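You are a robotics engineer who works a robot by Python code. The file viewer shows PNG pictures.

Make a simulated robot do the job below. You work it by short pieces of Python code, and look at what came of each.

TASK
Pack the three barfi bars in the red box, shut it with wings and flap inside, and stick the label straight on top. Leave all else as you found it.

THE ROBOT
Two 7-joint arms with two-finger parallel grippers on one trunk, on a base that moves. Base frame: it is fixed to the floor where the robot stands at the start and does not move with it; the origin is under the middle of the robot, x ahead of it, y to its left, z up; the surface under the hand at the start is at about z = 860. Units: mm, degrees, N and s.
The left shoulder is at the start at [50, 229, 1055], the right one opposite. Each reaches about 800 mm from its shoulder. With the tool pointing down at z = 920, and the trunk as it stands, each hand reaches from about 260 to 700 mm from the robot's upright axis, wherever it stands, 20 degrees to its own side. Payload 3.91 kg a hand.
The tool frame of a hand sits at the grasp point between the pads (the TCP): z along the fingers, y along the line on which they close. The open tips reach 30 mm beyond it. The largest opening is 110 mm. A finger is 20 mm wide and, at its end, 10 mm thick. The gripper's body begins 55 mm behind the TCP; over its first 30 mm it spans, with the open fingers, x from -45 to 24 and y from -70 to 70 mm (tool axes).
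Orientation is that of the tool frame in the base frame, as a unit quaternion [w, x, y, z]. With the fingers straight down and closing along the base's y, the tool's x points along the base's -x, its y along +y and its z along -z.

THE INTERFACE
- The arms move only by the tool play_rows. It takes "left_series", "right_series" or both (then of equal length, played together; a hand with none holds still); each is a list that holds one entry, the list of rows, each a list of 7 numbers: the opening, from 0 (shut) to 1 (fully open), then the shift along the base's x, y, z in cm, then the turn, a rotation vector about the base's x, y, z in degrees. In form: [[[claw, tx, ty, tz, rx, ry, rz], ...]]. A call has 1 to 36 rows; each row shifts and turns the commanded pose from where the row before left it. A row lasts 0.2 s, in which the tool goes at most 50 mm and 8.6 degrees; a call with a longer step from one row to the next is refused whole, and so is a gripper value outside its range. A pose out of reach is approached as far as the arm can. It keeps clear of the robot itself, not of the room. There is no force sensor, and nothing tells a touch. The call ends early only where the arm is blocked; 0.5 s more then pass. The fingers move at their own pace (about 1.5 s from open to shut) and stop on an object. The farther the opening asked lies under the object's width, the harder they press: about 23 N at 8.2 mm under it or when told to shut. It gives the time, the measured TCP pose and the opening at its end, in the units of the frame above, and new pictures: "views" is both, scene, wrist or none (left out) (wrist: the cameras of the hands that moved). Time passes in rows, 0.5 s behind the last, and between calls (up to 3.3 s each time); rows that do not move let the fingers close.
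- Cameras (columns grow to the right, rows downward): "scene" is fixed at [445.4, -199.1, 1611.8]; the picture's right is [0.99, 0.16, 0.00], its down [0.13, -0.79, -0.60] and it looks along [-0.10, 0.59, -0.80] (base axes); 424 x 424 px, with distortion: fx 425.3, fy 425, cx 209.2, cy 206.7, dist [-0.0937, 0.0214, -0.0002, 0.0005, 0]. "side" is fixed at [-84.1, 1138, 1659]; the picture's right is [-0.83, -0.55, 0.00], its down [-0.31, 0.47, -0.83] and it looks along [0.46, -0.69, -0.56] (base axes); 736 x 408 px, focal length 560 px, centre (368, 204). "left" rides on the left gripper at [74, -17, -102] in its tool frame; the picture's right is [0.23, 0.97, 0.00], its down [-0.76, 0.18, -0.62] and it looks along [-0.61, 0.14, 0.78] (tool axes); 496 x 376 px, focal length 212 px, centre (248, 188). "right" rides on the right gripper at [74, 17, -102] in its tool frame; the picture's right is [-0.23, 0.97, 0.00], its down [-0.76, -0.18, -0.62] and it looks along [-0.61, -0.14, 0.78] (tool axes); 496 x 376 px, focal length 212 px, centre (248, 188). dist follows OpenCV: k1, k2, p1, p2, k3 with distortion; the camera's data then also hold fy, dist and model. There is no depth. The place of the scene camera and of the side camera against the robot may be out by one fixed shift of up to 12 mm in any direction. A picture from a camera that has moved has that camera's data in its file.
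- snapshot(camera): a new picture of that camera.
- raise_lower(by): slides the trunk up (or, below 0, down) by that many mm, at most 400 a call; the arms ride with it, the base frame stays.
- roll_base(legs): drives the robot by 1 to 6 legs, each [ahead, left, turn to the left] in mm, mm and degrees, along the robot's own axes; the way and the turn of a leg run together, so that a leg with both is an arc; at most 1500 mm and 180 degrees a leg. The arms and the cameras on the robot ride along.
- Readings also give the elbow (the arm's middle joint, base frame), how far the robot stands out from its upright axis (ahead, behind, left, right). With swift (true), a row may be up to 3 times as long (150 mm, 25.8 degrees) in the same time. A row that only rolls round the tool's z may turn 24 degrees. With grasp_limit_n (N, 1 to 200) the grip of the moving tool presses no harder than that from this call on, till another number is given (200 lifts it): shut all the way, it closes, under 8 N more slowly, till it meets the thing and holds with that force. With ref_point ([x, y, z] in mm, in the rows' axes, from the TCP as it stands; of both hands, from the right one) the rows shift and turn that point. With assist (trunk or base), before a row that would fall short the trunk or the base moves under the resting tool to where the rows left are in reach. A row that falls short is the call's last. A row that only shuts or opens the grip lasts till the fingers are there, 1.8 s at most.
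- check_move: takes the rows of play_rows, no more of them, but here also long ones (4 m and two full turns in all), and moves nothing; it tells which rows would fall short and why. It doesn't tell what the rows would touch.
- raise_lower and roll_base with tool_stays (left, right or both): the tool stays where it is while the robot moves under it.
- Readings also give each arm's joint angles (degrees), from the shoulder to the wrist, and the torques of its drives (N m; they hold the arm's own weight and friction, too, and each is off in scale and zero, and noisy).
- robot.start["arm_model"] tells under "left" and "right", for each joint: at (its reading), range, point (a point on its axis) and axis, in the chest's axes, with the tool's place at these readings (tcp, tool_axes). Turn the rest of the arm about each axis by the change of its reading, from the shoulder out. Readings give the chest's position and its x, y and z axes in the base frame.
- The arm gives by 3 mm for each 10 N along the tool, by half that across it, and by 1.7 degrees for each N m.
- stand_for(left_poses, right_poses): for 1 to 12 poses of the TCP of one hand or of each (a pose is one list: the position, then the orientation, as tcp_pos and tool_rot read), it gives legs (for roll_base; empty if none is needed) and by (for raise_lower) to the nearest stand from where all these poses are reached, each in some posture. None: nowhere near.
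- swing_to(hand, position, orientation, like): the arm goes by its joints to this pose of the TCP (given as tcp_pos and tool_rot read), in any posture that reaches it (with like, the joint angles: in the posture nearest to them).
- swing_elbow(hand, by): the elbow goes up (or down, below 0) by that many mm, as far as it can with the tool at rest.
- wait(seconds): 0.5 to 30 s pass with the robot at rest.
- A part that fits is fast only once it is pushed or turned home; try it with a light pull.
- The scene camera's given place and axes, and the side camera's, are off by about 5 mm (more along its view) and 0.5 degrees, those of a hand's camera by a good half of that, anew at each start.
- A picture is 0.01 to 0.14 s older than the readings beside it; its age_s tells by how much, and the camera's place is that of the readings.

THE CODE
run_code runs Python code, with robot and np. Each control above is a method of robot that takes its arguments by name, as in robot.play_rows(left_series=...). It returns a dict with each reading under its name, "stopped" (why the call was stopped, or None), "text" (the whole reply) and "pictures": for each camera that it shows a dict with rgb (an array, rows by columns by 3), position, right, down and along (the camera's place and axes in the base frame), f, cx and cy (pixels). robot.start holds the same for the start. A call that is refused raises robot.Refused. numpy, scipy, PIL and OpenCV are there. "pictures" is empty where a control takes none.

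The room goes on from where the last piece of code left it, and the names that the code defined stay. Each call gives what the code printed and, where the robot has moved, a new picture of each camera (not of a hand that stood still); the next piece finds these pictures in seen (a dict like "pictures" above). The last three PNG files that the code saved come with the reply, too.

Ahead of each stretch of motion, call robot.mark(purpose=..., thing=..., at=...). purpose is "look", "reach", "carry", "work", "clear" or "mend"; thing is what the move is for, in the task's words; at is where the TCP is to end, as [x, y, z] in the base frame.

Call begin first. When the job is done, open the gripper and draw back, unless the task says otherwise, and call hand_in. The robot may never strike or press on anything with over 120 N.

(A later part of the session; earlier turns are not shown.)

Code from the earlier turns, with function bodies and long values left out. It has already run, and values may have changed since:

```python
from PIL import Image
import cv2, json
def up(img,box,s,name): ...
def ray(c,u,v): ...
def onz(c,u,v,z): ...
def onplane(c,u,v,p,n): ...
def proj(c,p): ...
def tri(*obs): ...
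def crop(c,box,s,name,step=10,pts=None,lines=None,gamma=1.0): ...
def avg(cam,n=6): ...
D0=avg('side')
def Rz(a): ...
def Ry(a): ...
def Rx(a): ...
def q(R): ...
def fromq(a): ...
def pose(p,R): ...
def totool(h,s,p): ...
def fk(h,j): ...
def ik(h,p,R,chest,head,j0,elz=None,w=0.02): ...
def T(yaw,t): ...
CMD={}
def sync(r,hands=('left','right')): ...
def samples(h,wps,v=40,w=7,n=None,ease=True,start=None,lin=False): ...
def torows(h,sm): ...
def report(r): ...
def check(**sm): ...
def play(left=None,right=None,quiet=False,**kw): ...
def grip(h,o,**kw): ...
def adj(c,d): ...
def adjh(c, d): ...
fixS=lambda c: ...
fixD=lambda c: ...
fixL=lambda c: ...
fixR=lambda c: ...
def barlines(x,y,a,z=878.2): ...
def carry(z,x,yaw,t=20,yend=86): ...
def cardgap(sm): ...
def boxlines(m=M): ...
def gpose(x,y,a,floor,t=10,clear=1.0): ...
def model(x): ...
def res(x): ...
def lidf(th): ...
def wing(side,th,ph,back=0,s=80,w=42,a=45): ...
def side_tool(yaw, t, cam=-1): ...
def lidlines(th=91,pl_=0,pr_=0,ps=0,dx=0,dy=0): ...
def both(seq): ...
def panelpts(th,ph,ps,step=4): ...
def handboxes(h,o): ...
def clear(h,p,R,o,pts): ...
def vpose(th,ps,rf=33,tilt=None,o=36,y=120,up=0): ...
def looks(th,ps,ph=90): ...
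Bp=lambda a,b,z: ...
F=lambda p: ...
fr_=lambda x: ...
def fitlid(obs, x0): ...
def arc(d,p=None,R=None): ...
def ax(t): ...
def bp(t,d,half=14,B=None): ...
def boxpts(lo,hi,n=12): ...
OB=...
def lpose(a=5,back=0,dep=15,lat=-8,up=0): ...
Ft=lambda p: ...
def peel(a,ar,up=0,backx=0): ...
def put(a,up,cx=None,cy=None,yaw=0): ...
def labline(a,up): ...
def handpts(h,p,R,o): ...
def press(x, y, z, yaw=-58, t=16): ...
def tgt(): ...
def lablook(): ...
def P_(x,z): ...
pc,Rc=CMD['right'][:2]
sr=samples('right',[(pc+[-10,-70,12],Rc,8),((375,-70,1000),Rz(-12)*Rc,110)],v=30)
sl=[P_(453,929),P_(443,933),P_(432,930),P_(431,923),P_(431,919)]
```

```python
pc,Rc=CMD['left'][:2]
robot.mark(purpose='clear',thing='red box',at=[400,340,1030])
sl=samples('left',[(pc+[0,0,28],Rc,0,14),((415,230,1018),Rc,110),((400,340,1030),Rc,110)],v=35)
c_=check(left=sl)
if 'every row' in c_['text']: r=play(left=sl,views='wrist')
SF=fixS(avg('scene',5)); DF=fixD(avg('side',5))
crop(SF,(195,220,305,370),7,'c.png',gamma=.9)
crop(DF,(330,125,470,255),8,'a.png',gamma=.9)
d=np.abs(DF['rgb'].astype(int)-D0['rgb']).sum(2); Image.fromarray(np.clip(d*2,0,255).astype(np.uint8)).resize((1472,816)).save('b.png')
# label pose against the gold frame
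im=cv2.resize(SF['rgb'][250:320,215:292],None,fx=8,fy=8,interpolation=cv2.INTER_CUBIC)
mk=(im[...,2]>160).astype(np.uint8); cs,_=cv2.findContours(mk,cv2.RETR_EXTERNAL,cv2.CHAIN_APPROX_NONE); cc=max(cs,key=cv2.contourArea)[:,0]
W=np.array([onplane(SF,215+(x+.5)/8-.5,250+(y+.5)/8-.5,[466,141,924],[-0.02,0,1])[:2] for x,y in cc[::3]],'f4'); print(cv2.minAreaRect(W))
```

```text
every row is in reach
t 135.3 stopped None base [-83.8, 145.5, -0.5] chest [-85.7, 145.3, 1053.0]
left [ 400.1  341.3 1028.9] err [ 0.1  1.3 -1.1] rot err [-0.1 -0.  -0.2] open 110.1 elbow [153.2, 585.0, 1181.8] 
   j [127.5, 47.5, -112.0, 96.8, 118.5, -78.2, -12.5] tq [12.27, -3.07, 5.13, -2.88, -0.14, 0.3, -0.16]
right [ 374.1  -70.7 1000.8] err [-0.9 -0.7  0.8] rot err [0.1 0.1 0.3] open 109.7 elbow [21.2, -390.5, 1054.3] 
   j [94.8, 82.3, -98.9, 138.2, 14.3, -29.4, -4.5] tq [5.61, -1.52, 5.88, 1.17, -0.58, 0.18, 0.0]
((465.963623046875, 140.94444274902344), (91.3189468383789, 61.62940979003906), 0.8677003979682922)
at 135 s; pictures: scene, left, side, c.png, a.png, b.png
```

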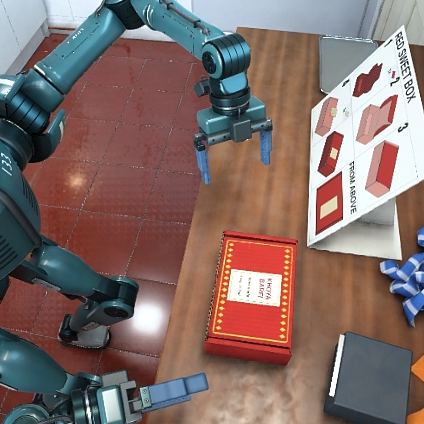

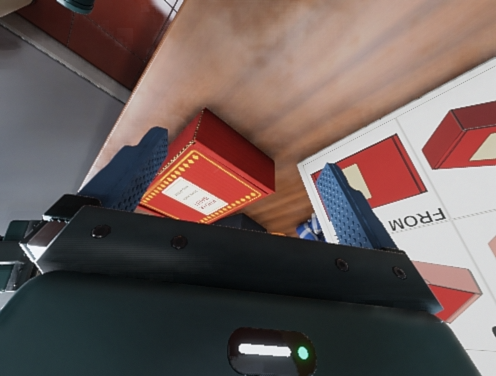

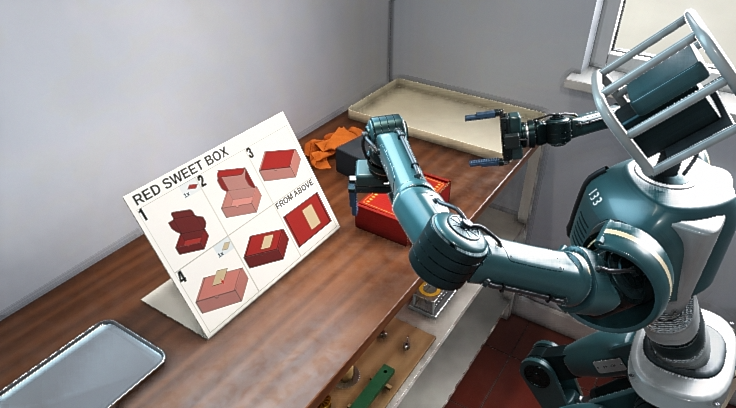

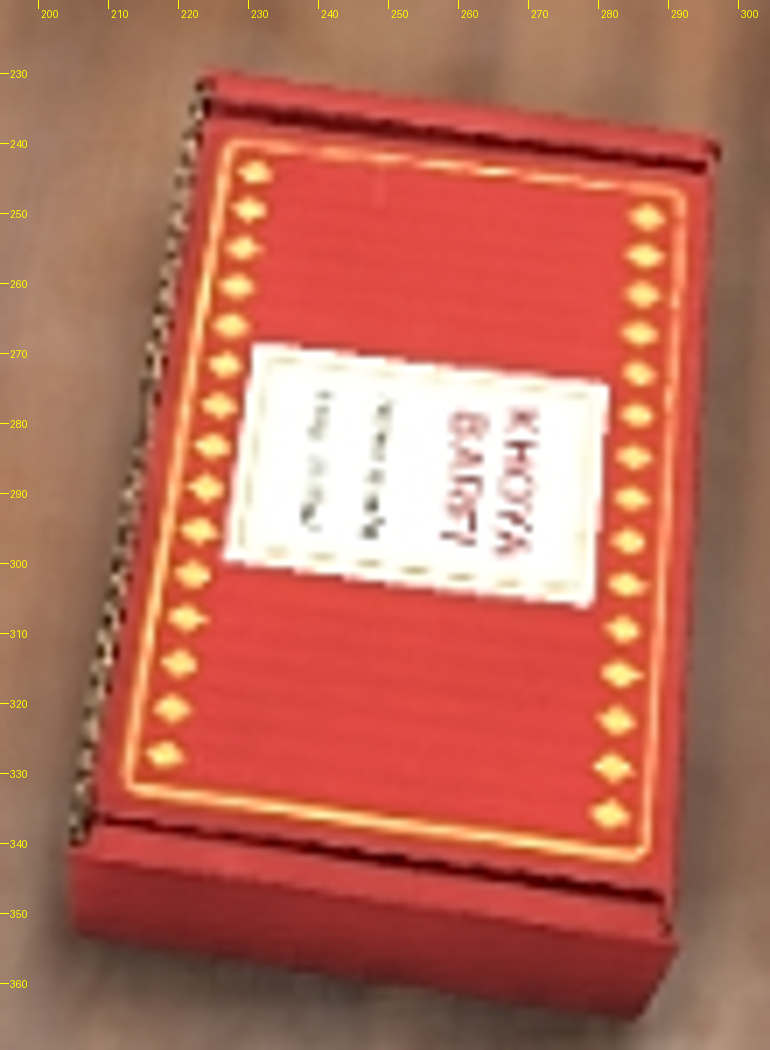

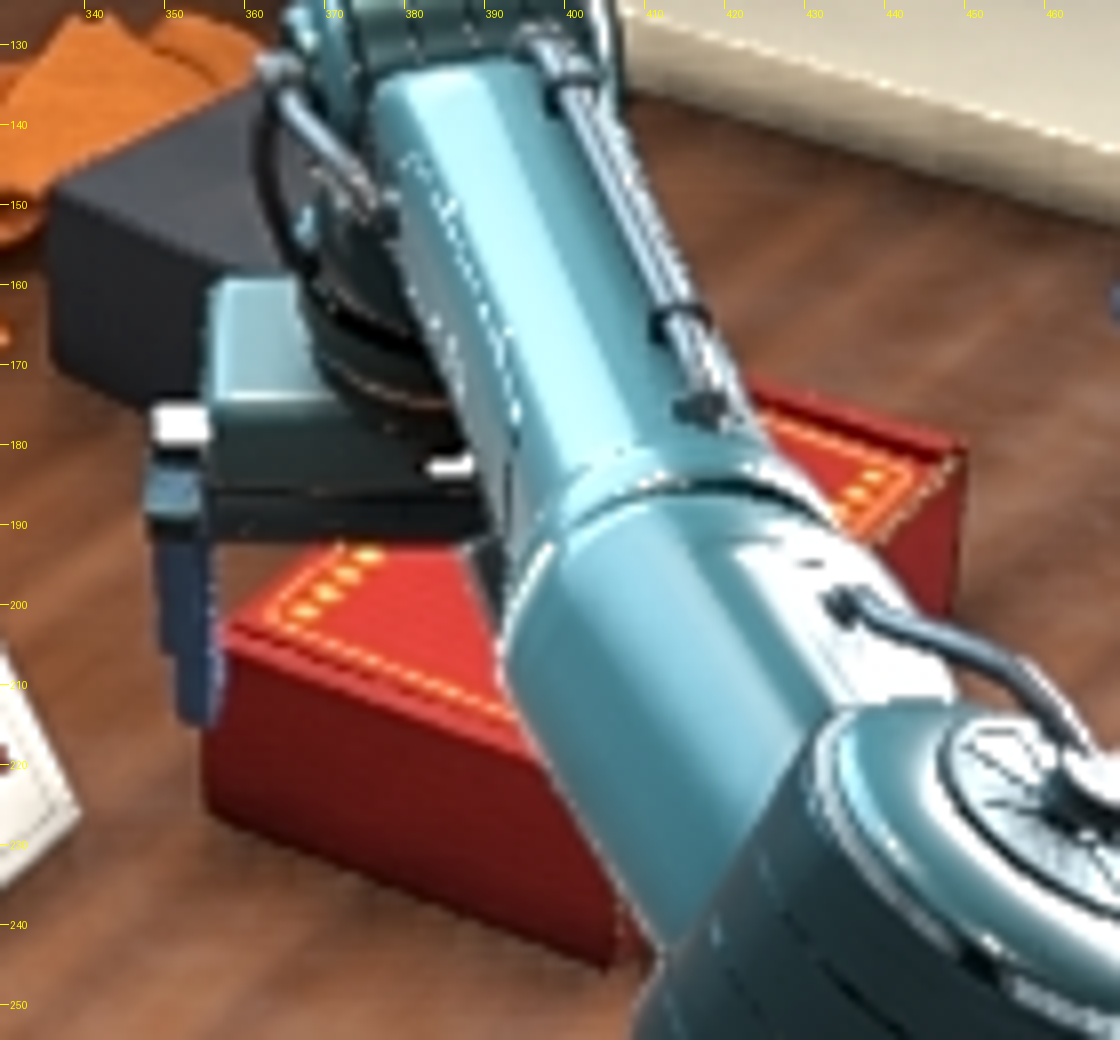

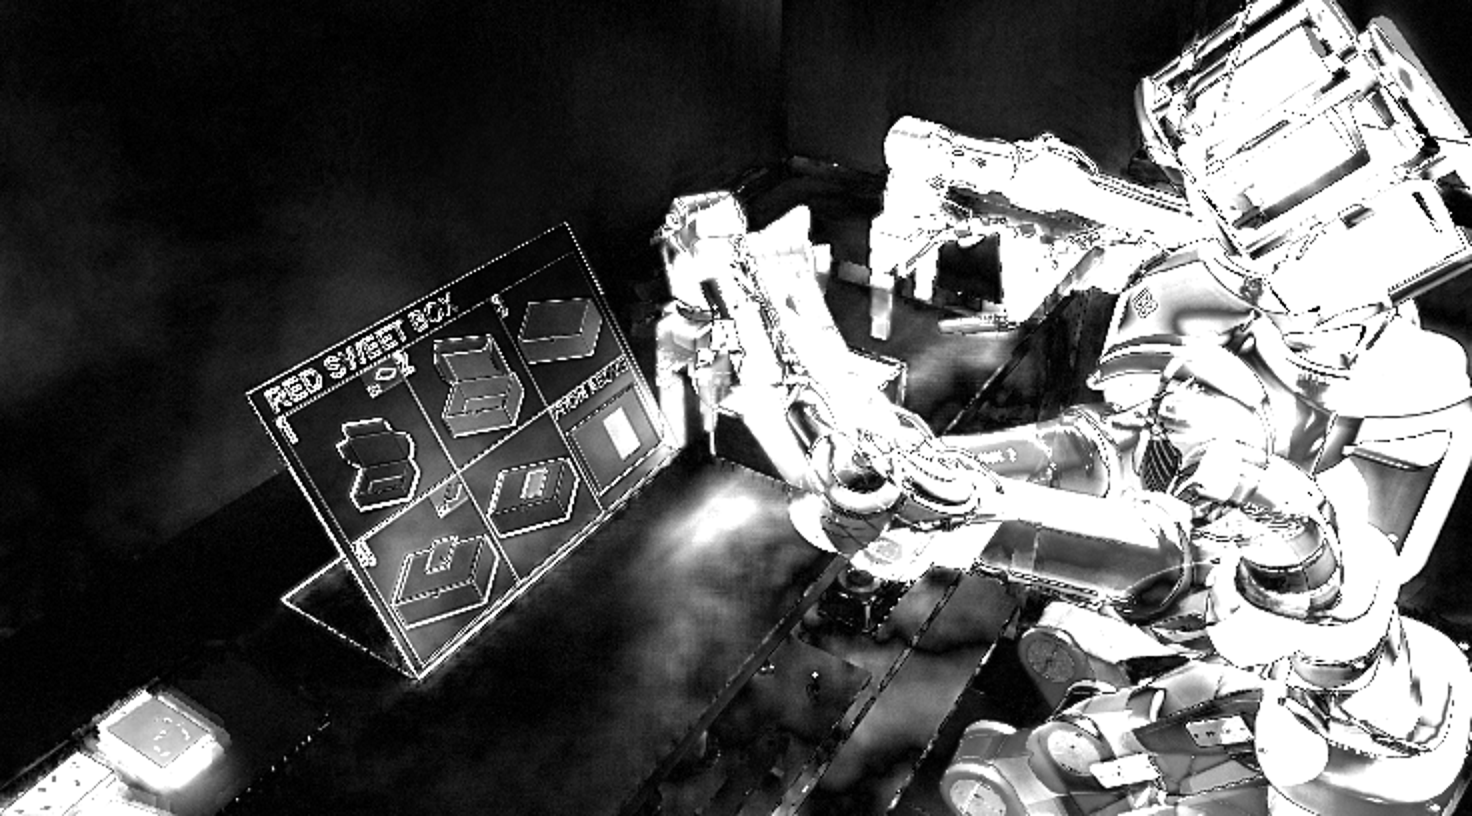

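Request:
hand_in()

```text
Handed in.
```

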